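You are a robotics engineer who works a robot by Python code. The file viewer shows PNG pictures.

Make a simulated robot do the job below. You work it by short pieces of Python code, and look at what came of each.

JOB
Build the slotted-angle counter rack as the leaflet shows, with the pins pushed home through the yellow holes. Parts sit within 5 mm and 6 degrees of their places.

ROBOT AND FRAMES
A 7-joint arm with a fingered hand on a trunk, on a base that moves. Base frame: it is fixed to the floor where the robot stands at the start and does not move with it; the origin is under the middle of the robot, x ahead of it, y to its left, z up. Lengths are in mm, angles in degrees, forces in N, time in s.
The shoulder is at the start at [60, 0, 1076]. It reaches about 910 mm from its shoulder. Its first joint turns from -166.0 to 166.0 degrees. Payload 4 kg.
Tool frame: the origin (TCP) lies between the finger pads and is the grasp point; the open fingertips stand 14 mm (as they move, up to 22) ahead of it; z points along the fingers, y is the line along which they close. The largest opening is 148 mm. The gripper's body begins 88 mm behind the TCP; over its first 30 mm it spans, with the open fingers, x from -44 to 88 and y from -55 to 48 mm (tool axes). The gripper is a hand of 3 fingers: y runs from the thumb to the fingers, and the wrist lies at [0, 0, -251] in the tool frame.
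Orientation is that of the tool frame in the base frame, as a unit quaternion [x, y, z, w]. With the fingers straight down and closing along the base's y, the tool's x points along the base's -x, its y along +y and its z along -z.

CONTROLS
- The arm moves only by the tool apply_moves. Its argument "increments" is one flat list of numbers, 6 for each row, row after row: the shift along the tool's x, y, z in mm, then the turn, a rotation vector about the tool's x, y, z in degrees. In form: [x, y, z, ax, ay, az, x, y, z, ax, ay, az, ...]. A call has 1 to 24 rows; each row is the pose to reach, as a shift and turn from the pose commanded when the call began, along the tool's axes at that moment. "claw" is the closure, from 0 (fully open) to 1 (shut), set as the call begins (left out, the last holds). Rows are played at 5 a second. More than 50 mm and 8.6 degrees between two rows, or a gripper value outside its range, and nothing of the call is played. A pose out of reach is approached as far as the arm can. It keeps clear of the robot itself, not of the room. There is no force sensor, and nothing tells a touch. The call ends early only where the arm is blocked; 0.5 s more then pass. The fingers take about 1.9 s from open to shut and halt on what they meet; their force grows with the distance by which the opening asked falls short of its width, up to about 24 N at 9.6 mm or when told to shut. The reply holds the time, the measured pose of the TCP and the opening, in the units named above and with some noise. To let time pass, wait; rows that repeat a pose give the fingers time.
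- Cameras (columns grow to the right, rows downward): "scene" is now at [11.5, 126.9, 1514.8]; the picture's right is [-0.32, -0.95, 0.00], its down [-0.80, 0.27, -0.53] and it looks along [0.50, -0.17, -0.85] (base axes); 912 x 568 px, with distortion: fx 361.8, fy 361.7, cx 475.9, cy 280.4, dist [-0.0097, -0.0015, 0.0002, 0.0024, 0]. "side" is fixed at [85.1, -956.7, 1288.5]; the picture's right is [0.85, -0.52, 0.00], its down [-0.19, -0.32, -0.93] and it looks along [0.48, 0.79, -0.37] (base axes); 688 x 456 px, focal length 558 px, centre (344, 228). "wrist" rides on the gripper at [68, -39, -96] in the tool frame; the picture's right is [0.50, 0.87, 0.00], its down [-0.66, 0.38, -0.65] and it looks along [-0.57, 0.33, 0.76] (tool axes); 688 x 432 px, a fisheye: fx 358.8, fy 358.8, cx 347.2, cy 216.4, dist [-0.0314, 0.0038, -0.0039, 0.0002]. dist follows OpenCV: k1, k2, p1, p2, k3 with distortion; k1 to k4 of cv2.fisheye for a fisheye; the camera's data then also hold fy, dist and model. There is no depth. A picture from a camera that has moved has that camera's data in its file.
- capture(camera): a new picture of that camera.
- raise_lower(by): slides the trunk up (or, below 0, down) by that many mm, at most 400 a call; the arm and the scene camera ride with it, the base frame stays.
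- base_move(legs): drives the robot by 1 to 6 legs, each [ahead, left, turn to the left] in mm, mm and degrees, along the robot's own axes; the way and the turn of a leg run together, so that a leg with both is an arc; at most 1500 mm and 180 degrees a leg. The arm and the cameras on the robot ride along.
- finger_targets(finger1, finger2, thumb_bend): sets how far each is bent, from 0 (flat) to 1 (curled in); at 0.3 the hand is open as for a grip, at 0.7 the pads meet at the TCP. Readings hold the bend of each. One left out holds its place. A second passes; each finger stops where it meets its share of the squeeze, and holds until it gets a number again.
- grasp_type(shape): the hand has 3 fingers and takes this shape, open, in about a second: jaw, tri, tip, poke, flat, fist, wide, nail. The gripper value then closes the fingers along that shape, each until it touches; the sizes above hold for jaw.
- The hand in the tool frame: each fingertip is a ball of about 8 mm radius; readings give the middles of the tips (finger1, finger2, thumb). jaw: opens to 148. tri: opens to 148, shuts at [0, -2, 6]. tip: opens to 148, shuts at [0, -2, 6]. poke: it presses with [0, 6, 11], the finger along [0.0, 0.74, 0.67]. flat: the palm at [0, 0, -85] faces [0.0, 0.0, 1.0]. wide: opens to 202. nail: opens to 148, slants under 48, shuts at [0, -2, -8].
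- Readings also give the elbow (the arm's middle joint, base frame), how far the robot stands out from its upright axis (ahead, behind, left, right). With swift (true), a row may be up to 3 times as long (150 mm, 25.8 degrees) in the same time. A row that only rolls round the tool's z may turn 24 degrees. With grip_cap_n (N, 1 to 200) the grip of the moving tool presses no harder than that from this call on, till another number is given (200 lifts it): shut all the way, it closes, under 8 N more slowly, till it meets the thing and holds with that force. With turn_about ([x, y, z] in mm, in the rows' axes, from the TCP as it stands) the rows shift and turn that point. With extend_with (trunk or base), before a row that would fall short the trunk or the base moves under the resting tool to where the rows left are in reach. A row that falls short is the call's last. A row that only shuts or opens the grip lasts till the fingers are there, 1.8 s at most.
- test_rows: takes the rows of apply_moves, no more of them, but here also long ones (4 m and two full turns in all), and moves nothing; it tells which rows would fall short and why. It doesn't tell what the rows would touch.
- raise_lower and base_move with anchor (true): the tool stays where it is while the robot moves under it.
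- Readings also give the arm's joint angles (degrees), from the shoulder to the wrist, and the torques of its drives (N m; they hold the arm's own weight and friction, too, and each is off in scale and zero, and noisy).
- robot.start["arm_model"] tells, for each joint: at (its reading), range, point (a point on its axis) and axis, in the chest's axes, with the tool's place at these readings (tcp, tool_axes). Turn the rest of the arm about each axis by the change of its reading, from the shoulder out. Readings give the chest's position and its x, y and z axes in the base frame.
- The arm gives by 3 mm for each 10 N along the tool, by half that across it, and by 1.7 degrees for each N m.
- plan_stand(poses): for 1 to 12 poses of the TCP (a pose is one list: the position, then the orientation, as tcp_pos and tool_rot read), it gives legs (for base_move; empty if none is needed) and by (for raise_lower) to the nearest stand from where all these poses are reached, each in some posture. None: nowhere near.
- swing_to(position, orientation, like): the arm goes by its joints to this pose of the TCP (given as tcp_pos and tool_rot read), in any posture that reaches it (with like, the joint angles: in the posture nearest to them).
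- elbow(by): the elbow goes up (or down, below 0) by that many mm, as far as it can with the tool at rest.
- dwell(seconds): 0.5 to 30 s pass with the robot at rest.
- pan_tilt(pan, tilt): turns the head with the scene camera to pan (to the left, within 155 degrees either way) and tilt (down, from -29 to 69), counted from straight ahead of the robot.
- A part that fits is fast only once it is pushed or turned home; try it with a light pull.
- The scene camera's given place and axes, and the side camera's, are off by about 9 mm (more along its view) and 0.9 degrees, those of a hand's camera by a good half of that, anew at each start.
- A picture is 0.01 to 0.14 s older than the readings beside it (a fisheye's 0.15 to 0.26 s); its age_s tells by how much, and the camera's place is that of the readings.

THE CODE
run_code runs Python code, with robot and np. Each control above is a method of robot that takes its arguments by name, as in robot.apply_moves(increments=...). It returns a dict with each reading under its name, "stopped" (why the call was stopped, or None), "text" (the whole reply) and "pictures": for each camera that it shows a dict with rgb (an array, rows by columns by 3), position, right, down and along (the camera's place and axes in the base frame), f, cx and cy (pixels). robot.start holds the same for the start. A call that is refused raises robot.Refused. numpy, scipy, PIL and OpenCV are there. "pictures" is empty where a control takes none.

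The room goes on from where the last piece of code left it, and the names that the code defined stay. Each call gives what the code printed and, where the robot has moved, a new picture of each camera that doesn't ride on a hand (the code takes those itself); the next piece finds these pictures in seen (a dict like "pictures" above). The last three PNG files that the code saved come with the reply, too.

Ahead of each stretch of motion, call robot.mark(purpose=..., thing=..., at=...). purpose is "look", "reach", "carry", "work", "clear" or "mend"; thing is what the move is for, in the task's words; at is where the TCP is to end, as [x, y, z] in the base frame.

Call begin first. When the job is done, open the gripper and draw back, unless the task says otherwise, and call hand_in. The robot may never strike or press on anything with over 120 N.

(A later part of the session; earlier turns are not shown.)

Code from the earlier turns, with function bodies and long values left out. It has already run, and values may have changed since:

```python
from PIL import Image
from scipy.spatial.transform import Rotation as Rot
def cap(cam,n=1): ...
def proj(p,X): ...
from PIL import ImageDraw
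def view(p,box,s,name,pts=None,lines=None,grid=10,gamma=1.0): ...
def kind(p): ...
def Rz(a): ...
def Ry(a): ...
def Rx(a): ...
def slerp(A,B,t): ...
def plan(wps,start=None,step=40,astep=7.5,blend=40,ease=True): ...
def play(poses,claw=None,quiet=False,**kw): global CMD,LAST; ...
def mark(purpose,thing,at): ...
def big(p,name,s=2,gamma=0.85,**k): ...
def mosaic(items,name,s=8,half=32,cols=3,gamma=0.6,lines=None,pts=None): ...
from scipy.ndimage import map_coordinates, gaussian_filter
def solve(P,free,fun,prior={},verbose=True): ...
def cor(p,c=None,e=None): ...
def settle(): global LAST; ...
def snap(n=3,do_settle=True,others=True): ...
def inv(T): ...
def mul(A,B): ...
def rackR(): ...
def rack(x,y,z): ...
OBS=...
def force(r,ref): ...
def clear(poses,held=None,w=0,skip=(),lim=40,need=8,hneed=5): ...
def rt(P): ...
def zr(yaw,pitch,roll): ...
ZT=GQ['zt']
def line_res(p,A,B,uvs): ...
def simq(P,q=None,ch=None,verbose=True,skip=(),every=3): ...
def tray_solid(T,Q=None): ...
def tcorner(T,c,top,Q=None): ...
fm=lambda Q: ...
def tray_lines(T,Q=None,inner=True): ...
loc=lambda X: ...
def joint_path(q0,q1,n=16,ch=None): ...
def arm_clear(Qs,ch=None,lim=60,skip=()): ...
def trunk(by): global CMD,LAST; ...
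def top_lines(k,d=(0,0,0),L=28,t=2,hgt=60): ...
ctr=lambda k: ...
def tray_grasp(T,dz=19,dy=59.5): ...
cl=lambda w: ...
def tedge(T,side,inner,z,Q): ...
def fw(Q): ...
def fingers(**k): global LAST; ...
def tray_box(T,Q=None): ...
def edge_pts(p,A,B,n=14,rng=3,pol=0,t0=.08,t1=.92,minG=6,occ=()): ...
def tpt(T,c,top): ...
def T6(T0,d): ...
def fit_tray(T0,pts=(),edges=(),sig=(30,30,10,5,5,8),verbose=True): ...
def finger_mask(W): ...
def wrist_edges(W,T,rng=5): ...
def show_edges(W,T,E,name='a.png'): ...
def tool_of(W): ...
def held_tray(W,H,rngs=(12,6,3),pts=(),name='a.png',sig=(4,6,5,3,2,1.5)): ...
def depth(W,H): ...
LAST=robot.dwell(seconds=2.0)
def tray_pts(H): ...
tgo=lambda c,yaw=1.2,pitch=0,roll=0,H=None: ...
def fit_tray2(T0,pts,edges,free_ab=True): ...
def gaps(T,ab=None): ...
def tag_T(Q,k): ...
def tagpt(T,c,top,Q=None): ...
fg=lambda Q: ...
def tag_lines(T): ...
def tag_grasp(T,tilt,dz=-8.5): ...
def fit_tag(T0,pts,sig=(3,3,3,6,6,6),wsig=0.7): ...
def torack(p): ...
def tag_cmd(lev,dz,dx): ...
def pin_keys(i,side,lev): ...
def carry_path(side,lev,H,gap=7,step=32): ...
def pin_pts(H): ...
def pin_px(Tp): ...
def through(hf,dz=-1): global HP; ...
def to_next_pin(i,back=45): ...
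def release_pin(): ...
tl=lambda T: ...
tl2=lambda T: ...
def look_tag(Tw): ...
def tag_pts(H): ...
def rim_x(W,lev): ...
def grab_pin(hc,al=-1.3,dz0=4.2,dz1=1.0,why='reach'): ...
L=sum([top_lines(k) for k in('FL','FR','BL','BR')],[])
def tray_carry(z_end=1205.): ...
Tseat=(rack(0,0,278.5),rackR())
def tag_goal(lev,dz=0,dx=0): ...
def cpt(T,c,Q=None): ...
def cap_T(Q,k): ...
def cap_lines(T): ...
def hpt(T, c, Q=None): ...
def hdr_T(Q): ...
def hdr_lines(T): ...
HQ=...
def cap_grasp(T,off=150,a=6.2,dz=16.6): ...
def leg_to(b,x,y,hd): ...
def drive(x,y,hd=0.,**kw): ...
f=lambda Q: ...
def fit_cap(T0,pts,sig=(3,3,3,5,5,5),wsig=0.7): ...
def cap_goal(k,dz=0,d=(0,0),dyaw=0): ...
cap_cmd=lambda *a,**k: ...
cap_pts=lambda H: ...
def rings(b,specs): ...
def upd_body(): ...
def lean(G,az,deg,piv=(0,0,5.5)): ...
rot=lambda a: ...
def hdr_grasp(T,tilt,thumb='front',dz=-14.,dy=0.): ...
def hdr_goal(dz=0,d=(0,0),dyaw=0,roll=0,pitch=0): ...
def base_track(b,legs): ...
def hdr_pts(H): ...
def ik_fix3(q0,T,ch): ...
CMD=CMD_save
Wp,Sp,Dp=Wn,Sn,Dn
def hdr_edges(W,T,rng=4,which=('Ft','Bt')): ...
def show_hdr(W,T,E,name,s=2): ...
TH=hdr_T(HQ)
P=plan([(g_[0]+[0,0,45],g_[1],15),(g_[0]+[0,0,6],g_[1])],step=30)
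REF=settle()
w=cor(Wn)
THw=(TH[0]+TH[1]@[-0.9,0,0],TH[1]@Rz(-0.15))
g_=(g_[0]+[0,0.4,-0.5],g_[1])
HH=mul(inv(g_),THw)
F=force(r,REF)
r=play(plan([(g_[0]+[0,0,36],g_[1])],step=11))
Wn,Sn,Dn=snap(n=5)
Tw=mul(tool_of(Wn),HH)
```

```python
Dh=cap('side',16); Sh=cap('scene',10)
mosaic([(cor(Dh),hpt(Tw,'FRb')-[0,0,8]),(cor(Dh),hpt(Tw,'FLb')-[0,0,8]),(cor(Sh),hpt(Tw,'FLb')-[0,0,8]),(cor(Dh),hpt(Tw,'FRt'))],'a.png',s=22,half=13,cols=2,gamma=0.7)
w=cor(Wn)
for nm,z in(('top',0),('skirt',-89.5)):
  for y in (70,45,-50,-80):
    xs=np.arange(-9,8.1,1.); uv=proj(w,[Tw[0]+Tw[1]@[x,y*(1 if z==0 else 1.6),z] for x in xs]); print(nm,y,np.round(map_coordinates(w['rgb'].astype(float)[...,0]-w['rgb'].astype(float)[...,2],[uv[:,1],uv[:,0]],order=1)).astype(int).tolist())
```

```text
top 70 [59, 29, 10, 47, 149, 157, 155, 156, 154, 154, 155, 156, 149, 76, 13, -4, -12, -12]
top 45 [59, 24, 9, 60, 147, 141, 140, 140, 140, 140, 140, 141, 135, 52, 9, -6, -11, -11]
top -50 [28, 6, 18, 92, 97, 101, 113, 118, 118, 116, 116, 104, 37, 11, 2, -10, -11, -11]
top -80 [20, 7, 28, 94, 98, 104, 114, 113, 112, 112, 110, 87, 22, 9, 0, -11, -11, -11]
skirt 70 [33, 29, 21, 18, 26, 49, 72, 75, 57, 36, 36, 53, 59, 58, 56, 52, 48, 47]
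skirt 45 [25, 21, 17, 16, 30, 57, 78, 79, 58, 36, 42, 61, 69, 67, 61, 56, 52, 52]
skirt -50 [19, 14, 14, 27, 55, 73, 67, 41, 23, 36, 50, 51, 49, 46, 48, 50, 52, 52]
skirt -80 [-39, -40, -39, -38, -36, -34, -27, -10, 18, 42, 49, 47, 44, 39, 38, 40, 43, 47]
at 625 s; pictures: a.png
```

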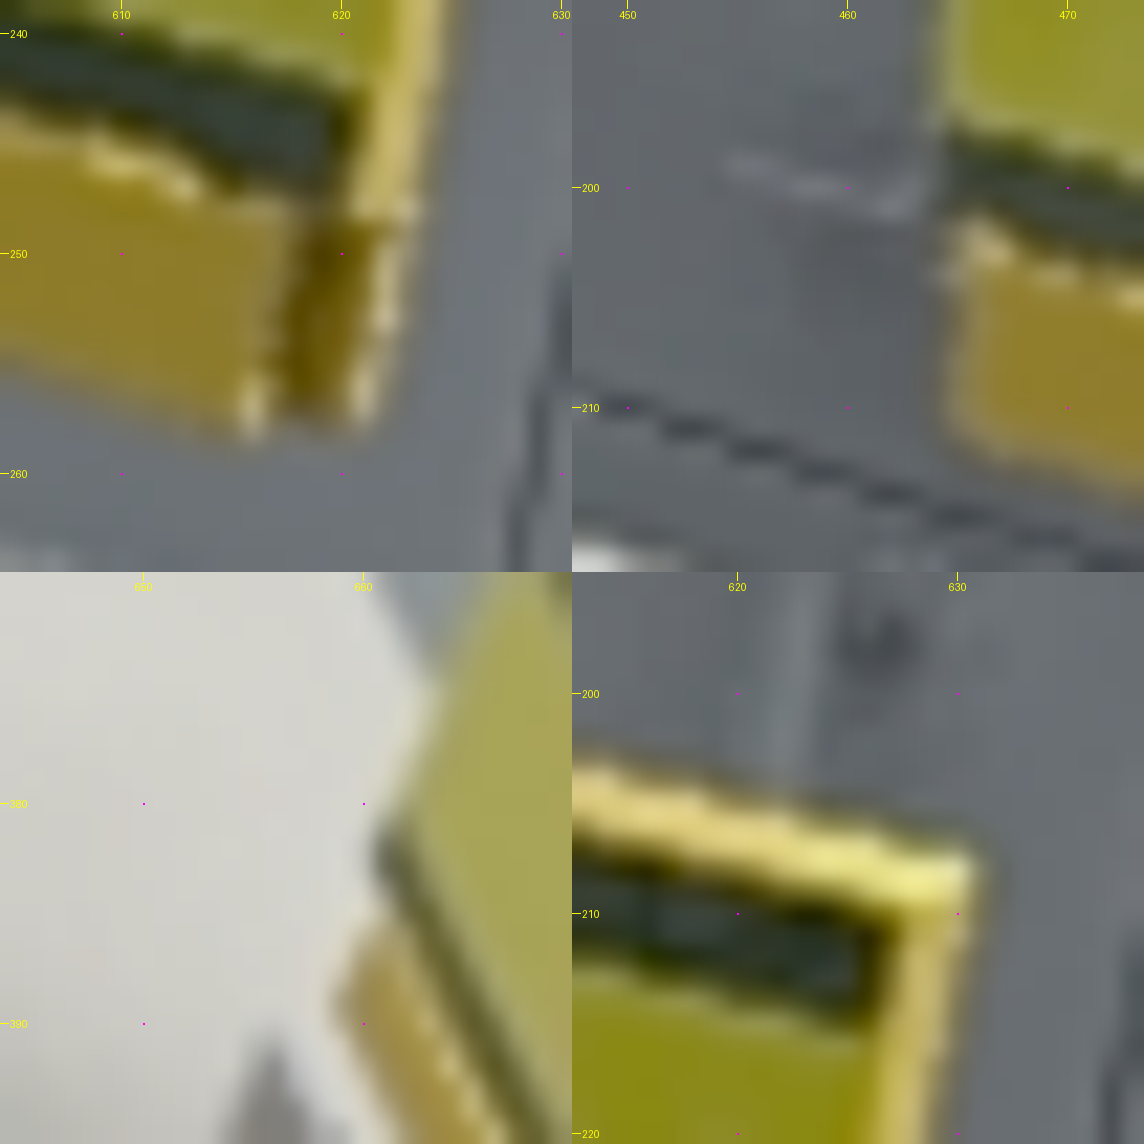

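```python
HQ['dim'][2]=69.8; HQ['dim'][4]=20.; HQ['dim'][5]=0.45
Tw2=(Tw[0]+Tw[1]@[-1.45,0,0],Tw[1]@Rz(-0.54)@Ry(-1.1)); HH=mul(inv(tool_of(Wn)),Tw2)
hdr_cmd=lambda *a,**k:mul(hdr_goal(*a,**k),inv(HH))
e_=hdr_cmd(29)
Pb=plan([(CMD[0]+[-6,6,35],CMD[1],20),(np.array([760,-165,1130.]),slerp(CMD[1],e_[1],.6),90),(e_[0]+[70,-12,12],e_[1],40),e_],step=30,astep=5)
OBS['header']=(np.r_[TH[0][:2],ZT+17],TH[1],np.array([13,166,17.]))
clear(Pb,held=hdr_pts(HH),w=12,hneed=6); Qb=simq(Pb); arm_clear(Qb); rt(Pb)
mark('carry','header',hdr_cmd(0)[0])
r=play(Pb); REF=settle()
Wn,Sn,Dn=snap(n=8,do_settle=False)
Tw=mul(tool_of(Wn),HH); print(torack(Tw[0]))
big(cor(Wn),'a.png',s=2,lines=[(A+(B-A)*t,A+(B-A)*(t+.125)) for A,B in hdr_lines(Tw)+L+tl(Tseat) for t in np.arange(0,1,.125)])
its=[(cor(Dn),rack(88,-150,352)),(cor(Dn),rack(88,150,352)),(cor(Sn),rack(88,-150,352))]
mosaic(its,'b.png',s=11,half=21,gamma=0.7,lines=hdr_lines(Tw)+L); mosaic(its,'c.png',s=11,half=21,gamma=0.7)
```

```text
21 rows; clearances {('header', 'held'): (29, 0.0), ('postBL', 'held'): (8, 20.0), ('postBR', 'held'): (8, 20.0)}
0 [ 58  26   1 126  89  35 -48] err 0.0 elbow [ 791. -606. 1439.]
3 [ 51  18   4 124  83  29 -28] err 0.0 elbow [ 747. -619. 1461.]
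6 [ 40  15   5 118  70  22  -3] err 0.0 elbow [ 717. -620. 1468.]
9 [ 24  14  -2 109  45  21  32] err 0.0 elbow [ 688. -615. 1470.]
12 [  8  15 -11  97  24  27  62] err 0.0 elbow [ 661. -607. 1468.]
15 [ -3  19 -17  82  13  37  81] err 0.0 elbow [ 637. -587. 1459.]
18 [-12  25 -19  68   7  44  94] err 0.0 elbow [ 605. -559. 1441.]
20 [-14  27 -20  66   5  44  97] err 0.0 elbow [ 593. -553. 1435.]
forearm clearance {} max q4 126
arm clearance {}
every row is in reach
t 629.3 stopped None tcp [ 540.6  -58.3 1282.4] err [ 0.21 -0.76  1.11] rot err [ 0.36 -0.23  0.  ] w 11.8 
  q [-14.9, 26.8, -20.6, 66.8, 5.3, 43.7, 96.8] tq [-0.67, -15.66, -1.6, -7.78, -0.05, -0.98, 0.04] 
  tips [[5.8, 5.3, 4.5], [-5.2, 6.7, 2.8], [0.7, -14.2, 5.0]] elbow [591.0, -553.1, 1439.3] chest [670.1, -782.9, 1151.0]
snap: cam-cmd [-1.38 -1.38  1.2 ] read-cmd [-0.99 -1.16 -0.39] rot [0.25, -0.19, 0.21]
[ 87.85  -0.68 445.  ]
at 630 s; pictures: scene, side, a.png, b.png, c.png
```

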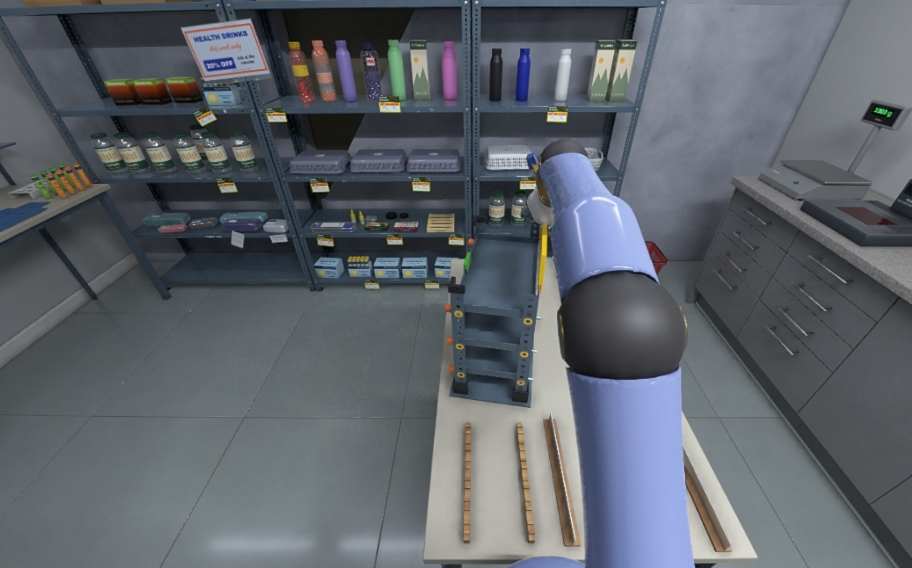

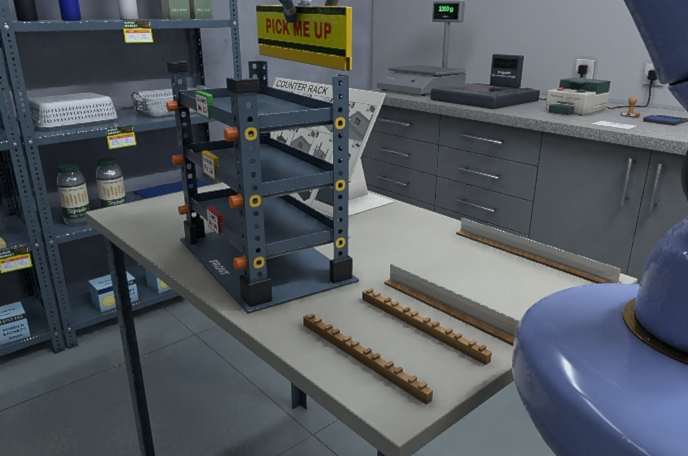

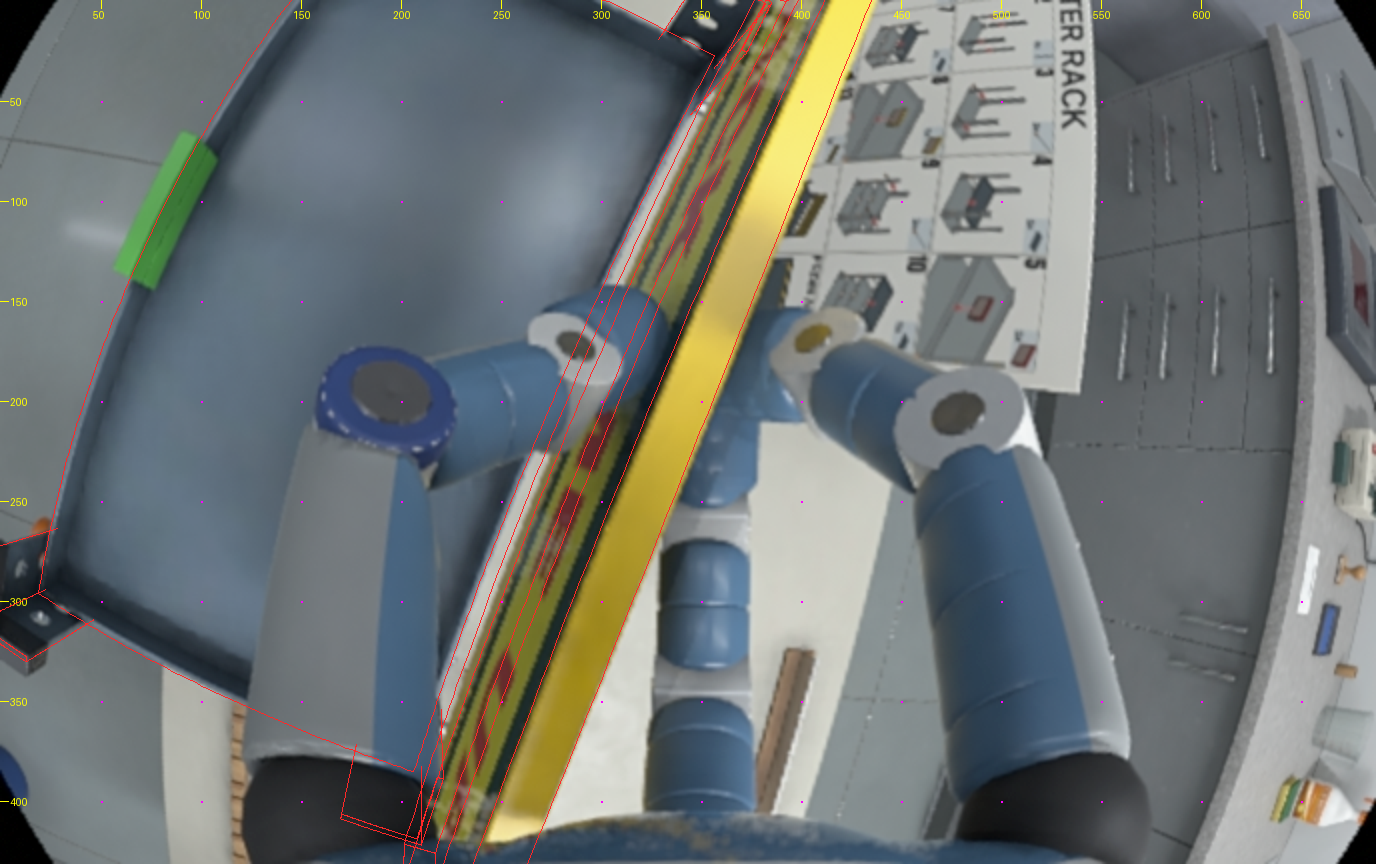

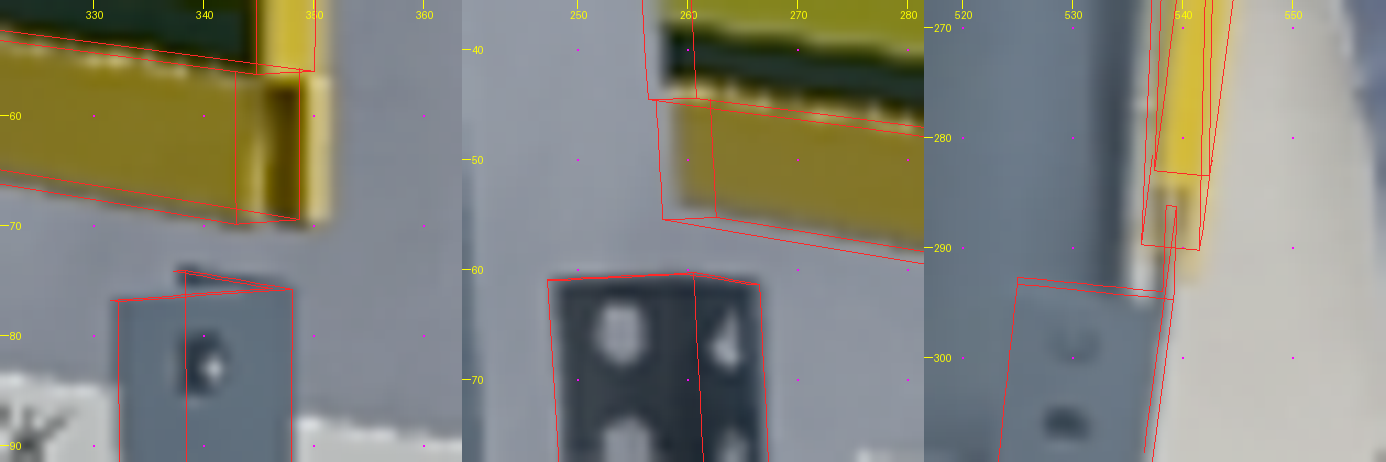

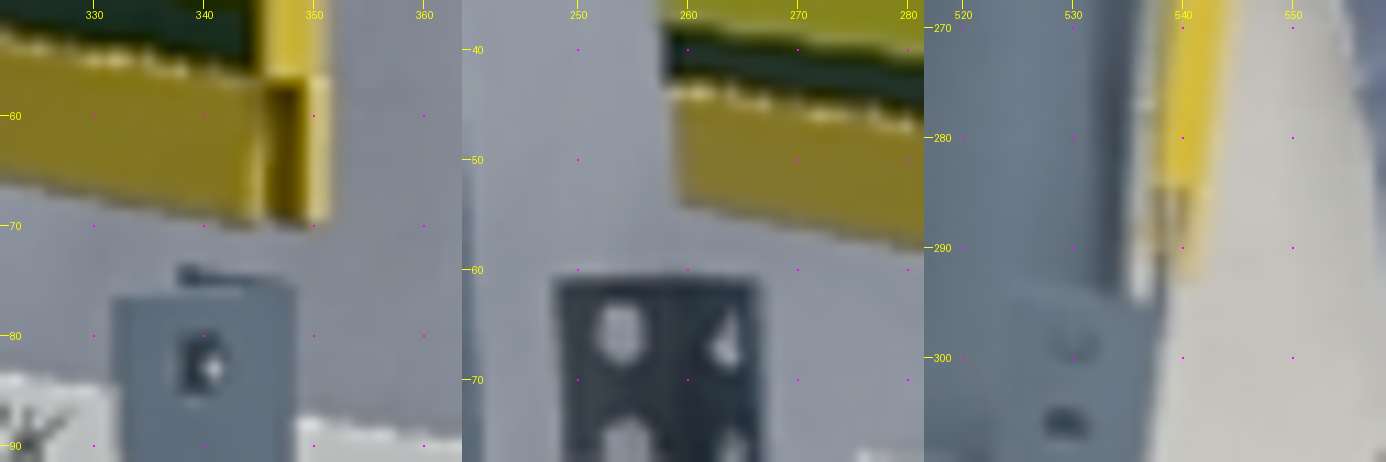

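```python
def hseg(T,a,b):
    def P_(c):
        if len(c)==4: # back skirt, full width
            th,wd,hb,ws,hs,lip=HQ['dim']; return T[0]+T[1]@np.array([th/2+lip,(1 if c[1]=='L' else -1)*wd/2,-hb-(hs if c[2]=='s' else 0)])
        return hpt(T,c)
    return P_(a),P_(b)
def gather(W,S,D,T,rng=2.5):
    W['mask']=finger_mask(W); E=[]; F_=[]
    for p,a,b,n,t0,t1,rg in [(D,'FLt','FLb',10,.2,.8,rng),(D,'FLu','FLs',5,.25,.8,rng),(D,'FLs','FRs',24,.05,.95,rng),(D,'FRt','FRb',10,.2,.8,1.5),(D,'BRt','BRb',10,.1,.9,rng),(D,'BRuw','BRsw',5,.25,.8,rng),(D,'FRt','FRb',3,.87,.95,1.5),
                       (S,'FRt','FRb',10,.1,.9,1.5),(S,'BRt','BRb',10,.1,.9,1.5),(W,'FLt','FRt',50,.2,.8,4),(W,'BLt','BRt',50,.2,.8,4),(W,'FLs','FRs',50,.05,.85,3)]:
        A,B=hseg(T,a,b); uv=edge_pts(cor(p),A,B,n=n,rng=rg,pol=0,t0=t0,t1=t1,minG=5)
        if len(uv): E.append((p,a,b,uv))
    R_=lambda *a:rack(*a)
    for p,A,B,n,rg in [(D,R_(90,-160,325),R_(90,-160,300),8,2),(D,R_(62,-160,325),R_(62,-160,305),8,2),(D,R_(62,-160,346),R_(75,-160,346),4,1.5),(D,R_(62,160,325),R_(62,160,305),8,2),(D,R_(90,132,325),R_(90,132,305),8,2),
                     (S,R_(90,-160,335),R_(90,-160,290),10,1.5),(S,R_(90,-160,260),R_(90,-160,190),10,1.5),
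                     (W,R_(86.2,120,300.1),R_(86.2,-100,300.1),40,2.5),(W,R_(-86.2,120,300.1),R_(-86.2,-120,300.1),30,2.5),(W,R_(-50,-156.3,300.1),R_(10,-156.3,300.1),10,3),(W,R_(62,157,302),R_(62,157,335),8,3)]:
        uv=edge_pts(cor(p),A,B,n=n,rng=rg,pol=0,t0=0,t1=1,minG=5)
        if len(uv): F_.append((p,A,B,uv))
    return E,F_
def fit_hdr(T0,E,F_,verbose=True):
    Q={'d':np.zeros(6),'side':np.zeros(6),'scene':np.zeros(6),'wrist':np.zeros(6),'bs':0.,'bw':0.}
    def f(Q,split=False):
        T=T6(T0,Q['d']); c={id(p):cor(p,None,Q[kind(p)]) for p,*_ in E+F_}; sg=lambda p,uv:(0.25 if kind(p)!='wrist' else 0.5)*max(1,len(uv)/5)**.5
        o=[line_res(c[id(p)],*hseg(T,a,b),uv)/(1 if split else sg(p,uv)) for p,a,b,uv in E]+[line_res(c[id(p)],A,B,uv)/(1 if split else sg(p,uv)*(1.6 if kind(p)=='wrist' else 1)) for p,A,B,uv in F_]
        return o if split else np.concatenate(o)
    Q=solve(Q,['d','side','scene','wrist'],f,prior={'d':(0,np.array([3,3,3,2,2,2.])),'side':(0,np.array([.5,.5,.5,.03,.03,.03])),'scene':(0,np.array([1.5,1.5,1.5,.1,.1,.1])),'wrist':(0,np.array([1,1,1,.2,.2,.2]))},verbose=verbose)
    T=T6(T0,Q['d'])
    if verbose:
        for e,r_ in zip(E+F_,f(Q,True)): print('   ',kind(e[0]),e[1] if isinstance(e[1],str) else np.round(torack(e[1])).tolist(),e[2] if isinstance(e[2],str) else '',len(r_),'%.2f +- %.2f'%(np.median(r_),np.std(r_)))
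    print('  yaw,pitch,roll',np.round(Rot.from_matrix(rackR().T@T[1]).as_euler('ZYX',degrees=True),2).tolist())
    for s_ in(1,-1): print('  slot mouth','L' if s_>0 else 'R',torack(T[0]+T[1]@[0,s_*146,-89.8])-[88.5,s_*146,346])
    return T
T=(Tw[0]+rackR()@[1.5,0,0.5],Tw[1]@Rx(0.5))
for it in range(2):
    E,F_=gather(Wn,Sn,Dn,T); T=fit_hdr(T,E,F_,verbose=it==1)
mosaic(its,'b.png',s=11,half=21,gamma=0.7,lines=hdr_lines(T)+L)
view(cor(Wn),(290,0,440,150),7,'a.png',gamma=0.6,lines=[(A+(B-A)*t,A+(B-A)*(t+.125)) for A,B in [hseg(T,'FLs','FRs'),hseg(T,'FLt','FRt'),hseg(T,'BLt','BRt')]+L+tl(Tseat) for t in np.arange(0,1,.125)])
```

```text
yaw,pitch,roll [0.05, -0.52, 0.74]
  slot mouth L [ 0.79 -1.05 10.9 ]
  slot mouth R [ 1.07 -1.02  7.11]
n 262 rms 0.78
   d [0.0, -0.01, -0.01, -0.0, 0.0, 0.0] +- [0.28, 0.52, 0.32, 0.13, 0.14, 0.04]
   side [-0.16, 0.27, 0.07, -0.02, -0.01, -0.01] +- [0.33, 0.37, 0.47, 0.02, 0.02, 0.03]
   scene [0.55, 0.04, -0.08, 0.02, -0.02, 0.07] +- [0.99, 1.49, 1.48, 0.1, 0.07, 0.09]
   wrist [-0.35, 0.66, -0.45, -0.1, -0.02, -0.18] +- [0.5, 0.72, 0.6, 0.13, 0.13, 0.08]
    side FLt FLb 10 0.05 +- 0.11
    side FLu FLs 5 -0.05 +- 0.05
    side FLs FRs 24 -0.06 +- 0.07
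    side FRt FRb 10 -0.13 +- 0.03
    side BRt BRb 10 -0.08 +- 0.14
    side BRuw BRsw 5 1.94 +- 0.01
    side FRt FRb 3 0.05 +- 0.01
    scene FRt FRb 10 0.06 +- 0.19
    scene BRt BRb 10 -0.04 +- 0.12
    wrist FLt FRt 17 -0.33 +- 0.16
    wrist BLt BRt 27 0.69 +- 0.45
    wrist FLs FRs 20 -0.17 +- 0.68
    side [90.0, -160.0, 325.0]  8 -0.23 +- 0.21
    side [62.0, -160.0, 325.0]  8 0.38 +- 0.60
    side [62.0, -160.0, 346.0]  4 0.05 +- 0.42
    side [62.0, 160.0, 325.0]  5 -0.15 +- 0.07
    side [90.0, 132.0, 325.0]  8 0.16 +- 0.06
    scene [90.0, -160.0, 335.0]  10 0.04 +- 0.07
    scene [90.0, -160.0, 260.0]  10 0.00 +- 0.35
    wrist [86.0, 120.0, 300.0]  13 -1.04 +- 1.07
    wrist [-86.0, 120.0, 300.0]  9 0.88 +- 1.25
    wrist [-50.0, -156.0, 300.0]  8 -0.78 +- 0.98
    wrist [62.0, 157.0, 302.0]  4 0.07 +- 0.03
  yaw,pitch,roll [0.05, -0.51, 0.74]
  slot mouth L [ 0.79 -1.06 10.88]
  slot mouth R [ 1.07 -1.03  7.11]
at 630 s; pictures: b.png, a.png
```

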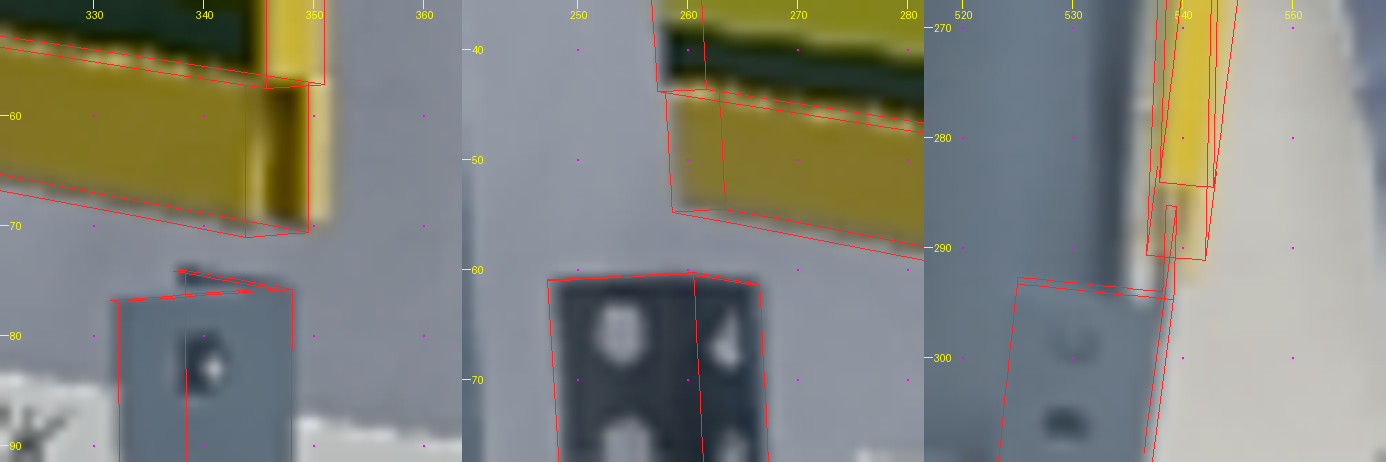

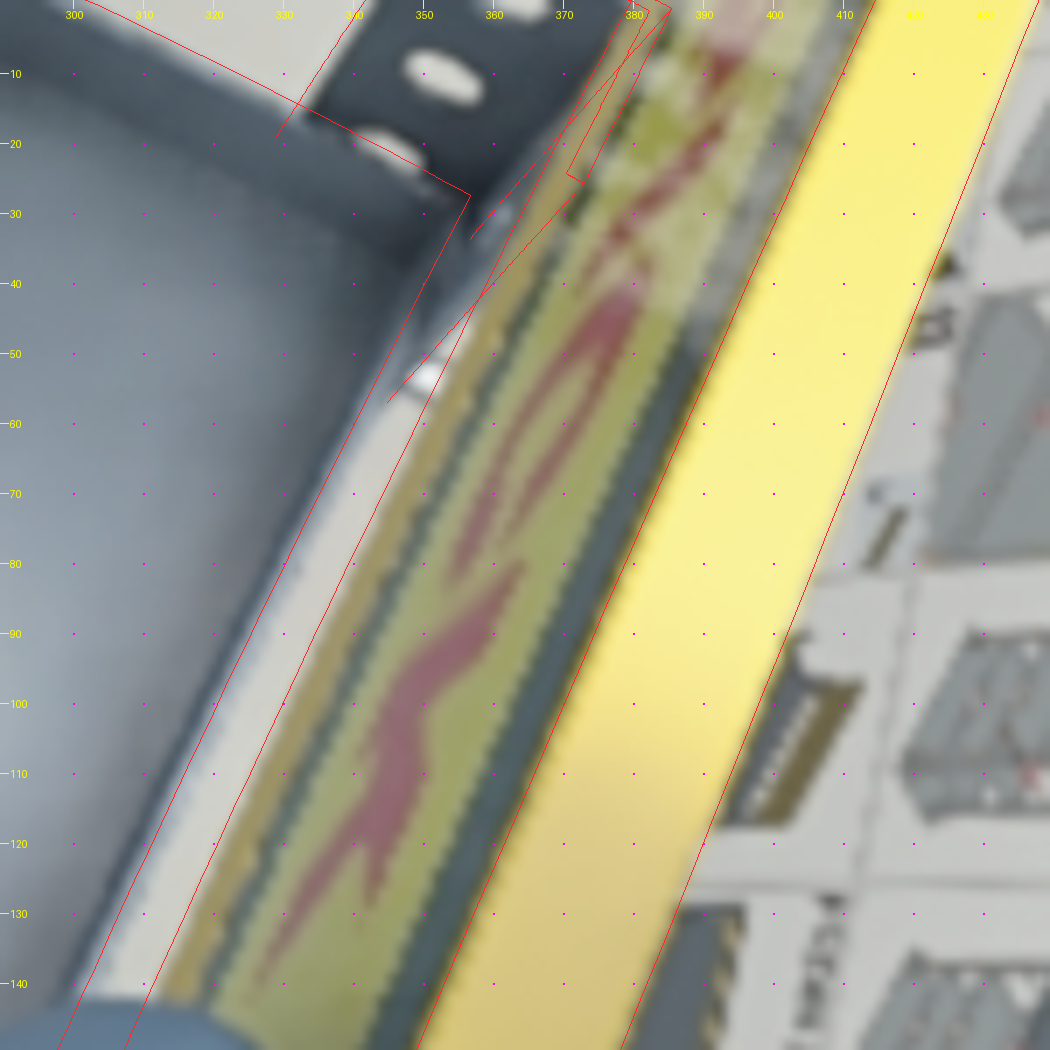

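```python
T=(T[0]+rackR()@[0.05,0.3,0],T[1]); HH=mul(inv(CMD),T); HHw=mul(inv(tool_of(Wn)),T)
G=hdr_cmd(23.5,roll=0.5); print(G[0]-CMD[0]); rd0=np.array(LAST['tcp_pos'])-CMD[0]
r=play([G]); print(force(r,REF))
Wn,Sn,Dn=snap(n=8); REF=LAST; print('read change',np.array(LAST['tcp_pos'])-G[0]-rd0)
T=mul(tool_of(Wn),HHw)
for it in range(2):
    E,F_=gather(Wn,Sn,Dn,T); E=[e for e in E if e[1]!='BRuw']; T=fit_hdr(T,E,F_,verbose=False)
its=[(cor(Dn),rack(88,-150,350)),(cor(Dn),rack(88,150,350)),(cor(Sn),rack(88,-150,350))]
mosaic(its,'b.png',s=14,half=16,gamma=0.7,lines=hdr_lines(T)+L); mosaic(its,'c.png',s=14,half=16,gamma=0.7)
```

```text
[-0.34  1.84 -5.53]
t 630.5 stopped None tcp [ 539.3  -56.2 1276.5] err [-0.74 -0.5   0.73] rot err [-0.15 -0.34  0.14] w 11.8 
  q [-14.1, 27.6, -20.1, 66.3, 6.1, 44.0, 96.4] tq [-0.11, -15.49, -1.55, -7.89, 0.01, -0.97, -0.06] 
  tips [[5.8, 5.3, 4.5], [-5.2, 6.7, 2.8], [0.7, -14.2, 5.0]] elbow [591.2, -554.1, 1435.2] chest [670.0, -782.8, 1151.0]
[ 0.33 -0.31  0.25]
snap: cam-cmd [-1.11  0.01  0.18] read-cmd [-0.64 -0.2   0.63] rot [-0.16, -0.17, 0.23]
read change [0.34 0.96 1.03]
  yaw,pitch,roll [-0.01, -0.01, 0.05]
  slot mouth L [0.88 0.37 3.3 ]
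  slot mouth R [0.85 0.37 3.02]
  yaw,pitch,roll [-0.01, -0.01, 0.05]
  slot mouth L [0.89 0.39 3.29]
  slot mouth R [0.86 0.39 3.02]
at 631 s; pictures: scene, side, b.png, c.png
```

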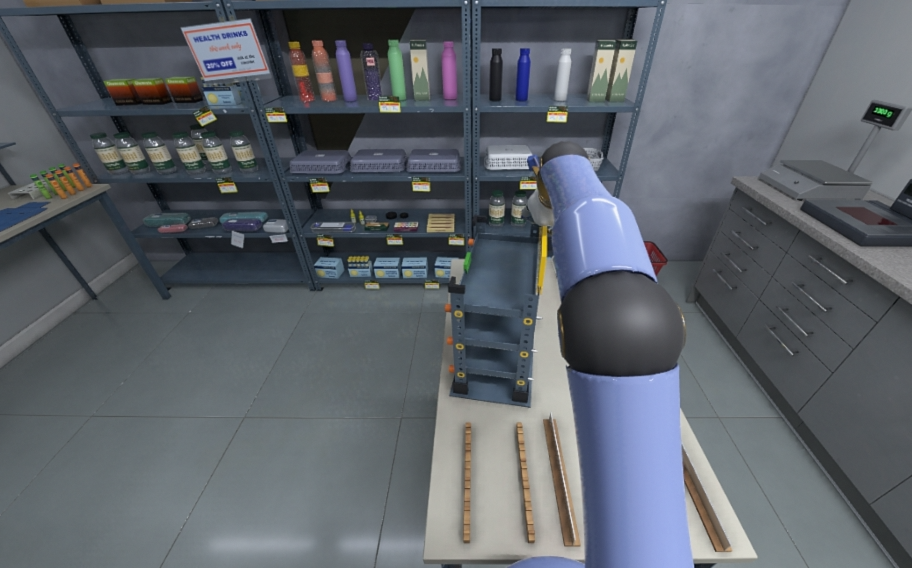

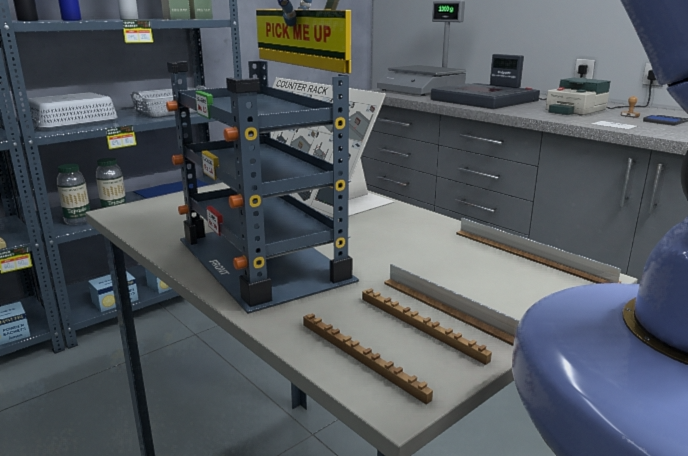

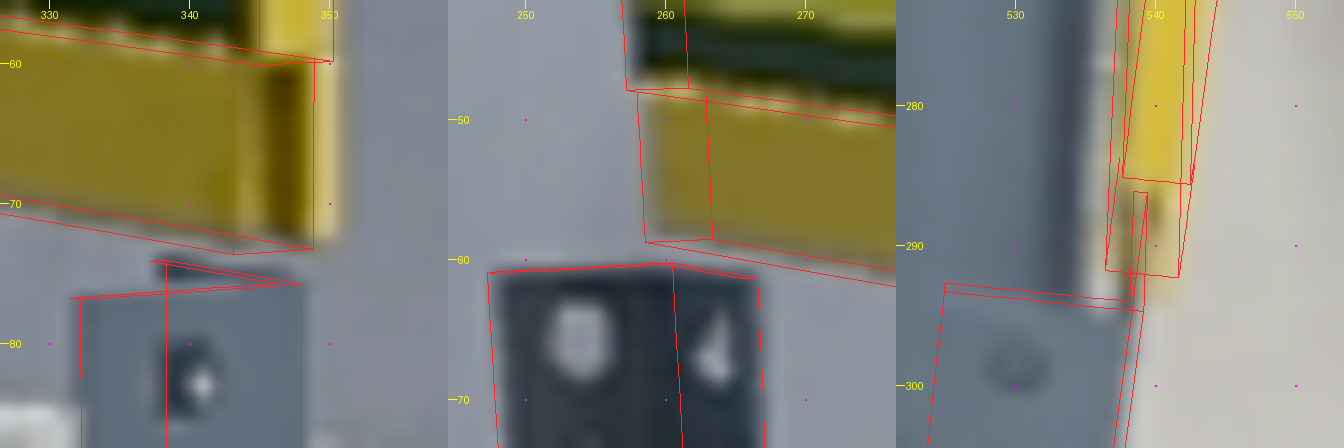

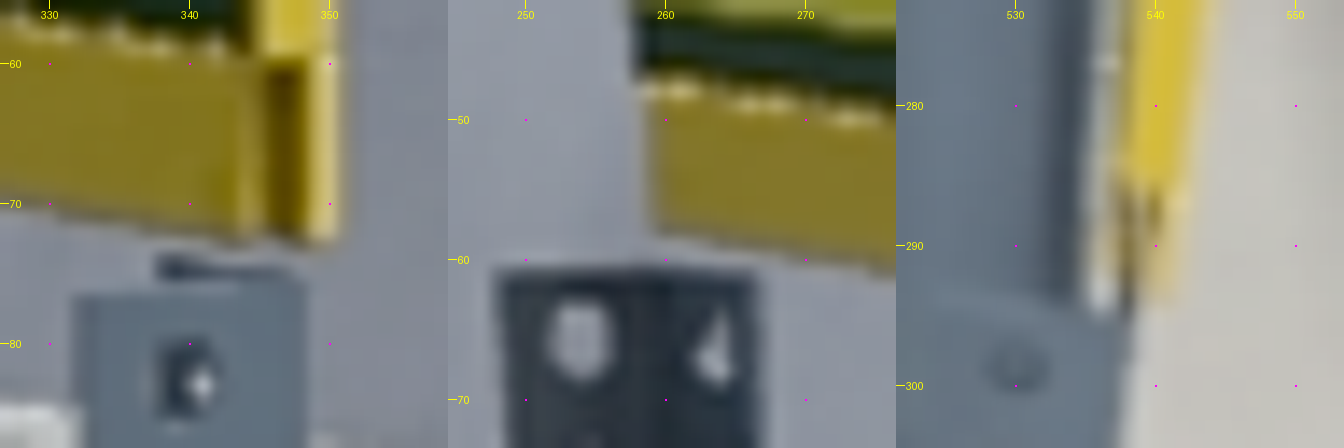

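```python
p_h=CMD[0]+rackR()@[-0.8,-0.2,0]; R_=CMD[1]; rd0=np.array(LAST['tcp_pos'])-CMD[0]; c0=CMD[0].copy()
mark('work','header',p_h-[0,0,23])
for d in (2,5,8,13,19,23,26,28):
    r=play([(p_h-[0,0,d],R_)],quiet=True); F=force(r,REF); print(d,np.array(r['tcp_pos'])-c0-rd0,F)
    if F[2]>(3.5 if d<20 else 8): break
Wn,Sn,Dn=snap(n=6,do_settle=False)
Tg=hdr_goal(0)
mosaic(its_:=[(cor(Dn),rack(88,-150,345)),(cor(Dn),rack(88,150,345)),(cor(Sn),rack(88,-150,345))],'c.png',s=10,half=22,gamma=0.7,lines=hdr_lines(Tg))
```

```text
2 [-1.  -1.2 -2.2] [ 0.06  0.12 -0.3 ]
5 [ 0.3 -0.7 -5.5] [ 0.16 -0.2   0.18]
8 [ 0.3  0.1 -8. ] [ 0.25 -0.22  0.08]
13 [ -1.1  -1.2 -12.9] [ 0.29  0.16 -0.22]
19 [ -0.5  -0.1 -20.1] [ 0.48 -0.8   0.57]
23 [ -0.9   0.1 -23.9] [ 0.26  0.63 -0.06]
26 [ -0.3  -0.3 -24.8] [0.18 0.55 6.43]
28 [ -1.1  -2.  -25.3] [0.1  1.25 9.86]
snap: cam-cmd [-0.41 -2.74  5.13] read-cmd [-0.95 -1.99  3.33] rot [0.31, -0.16, 0.19]
at 635 s; pictures: scene, side, c.png
```

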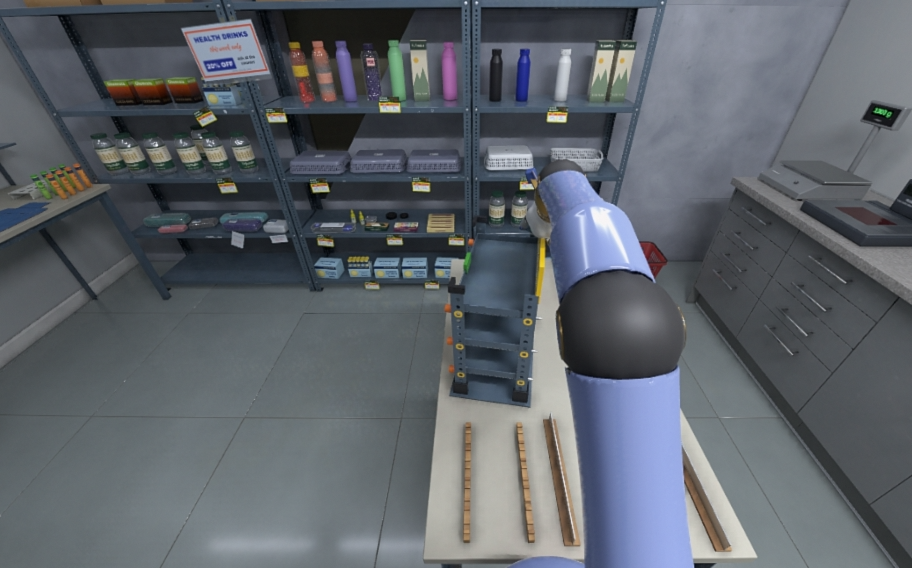

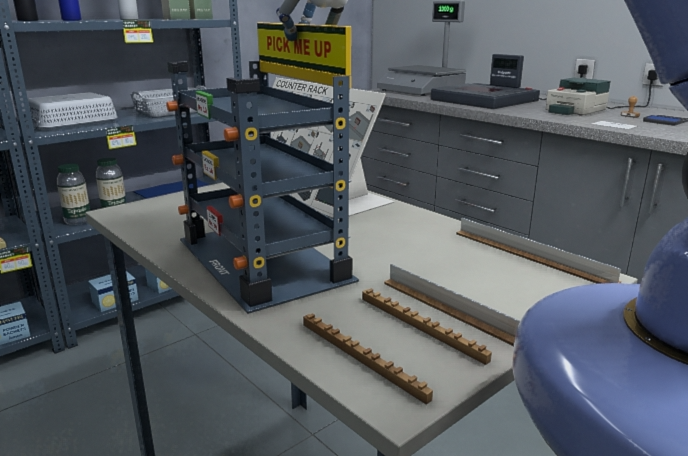

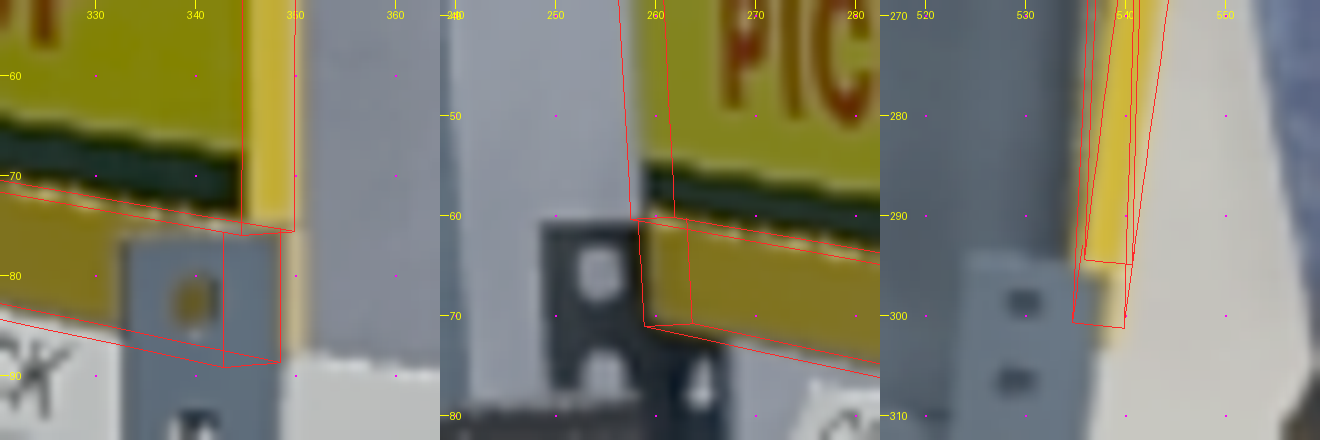

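```python
OBS['hdr_on']=(Tg[0]-[0,0,45],Tg[1],np.array([5.3,160.3,45.]))
G=(p_h-[0,0,25],R_)
endp=(np.array([660,-290,1340.]),slerp(R_,Rz(1.2)@Rx(25)@zr(0,0,90),1.))
mark('clear','header',endp[0])
r=play([G,G,G],quiet=True,claw=cl(44))
if r['gripper_width']<34: r=play([G],quiet=True)
print(r['gripper_width'],r['fingertips'],force(r,REF)); assert r['gripper_width']>32
P=plan([(G[0]+[0,-35,72],R_,22),(np.array([600,-200,1350.]),slerp(R_,endp[1],.6),50),endp],step=34,astep=6)
clear(P,w=44,need=2); Qs=simq(P); arm_clear(Qs)
r=play(P[:3]); r=play(P[3:],claw=cl(100),grip_cap_n=200)
Wz,Sz,Dz=snap(n=10)
view(cor(Dz),(150,0,380,320),4,'a.png',grid=0,gamma=0.75)
view(cor(Sz),(430,200,590,420),5,'b.png',grid=0,gamma=0.75)
big(cor(Wz),'c.png',s=2)
```

```text
44.4 [[25.3, 15.1, 6.4], [-25.3, 15.1, 6.3], [-1.0, -30.0, 6.0]] [ 0.05 -0.07  1.25]
11 rows; clearances {('hdr_on', 'hand'): (4, 0.5, 10)}
0 [-15  26 -21  71   6  41  97] err 0.0 elbow [ 592. -559. 1439.]
3 [-17  17 -22  71   3  54  97] err 0.0 elbow [ 611. -604. 1464.]
6 [-17   6 -23  77   1  66  94] err 0.0 elbow [ 640. -657. 1482.]
9 [-16  -4 -24  86  -2  72  91] err 0.0 elbow [ 667. -706. 1489.]
10 [-16  -5 -24  87  -2  72  90] err 0.0 elbow [ 669. -712. 1489.]
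forearm clearance {} max q4 87
arm clearance {}
t 637.8 stopped None tcp [ 542.7  -97.8 1322.4] err [-0.57 -1.06  0.7 ] rot err [ 0.33 -0.21  0.26] w 44.4 
  q [-17.4, 20.2, -21.7, 68.8, 3.3, 49.0, 98.0] tq [0.03, -13.02, -1.61, -7.59, -0.01, -0.64, 0.01] 
  tips [[25.3, 15.1, 6.4], [-25.3, 15.1, 6.3], [-1.0, -30.0, 6.0]] elbow [602.4, -587.9, 1457.2] chest [669.6, -782.8, 1150.9]
t 639.8 stopped None tcp [ 657.  -291.1 1341.4] err [-3.  -1.1  1.4] rot err [ 0.15 -0.3   0.14] w 99.2 
  q [-15.0, -4.6, -23.6, 86.9, -2.3, 72.2, 90.5] tq [-0.36, -5.96, 0.07, -6.89, -0.09, -0.35, 0.02] 
  tips [[49.4, 28.8, 6.0], [-50.5, 28.8, 6.4], [0.0, -57.4, 5.5]] elbow [665.4, -712.9, 1490.8] chest [669.6, -782.9, 1150.9]
snap: cam-cmd [-2.56 -1.76  0.58] read-cmd [-3.  -1.   1.5] rot [-0.13, -0.28, 0.12]
at 640 s; pictures: scene, side, a.png, b.png, c.png
```

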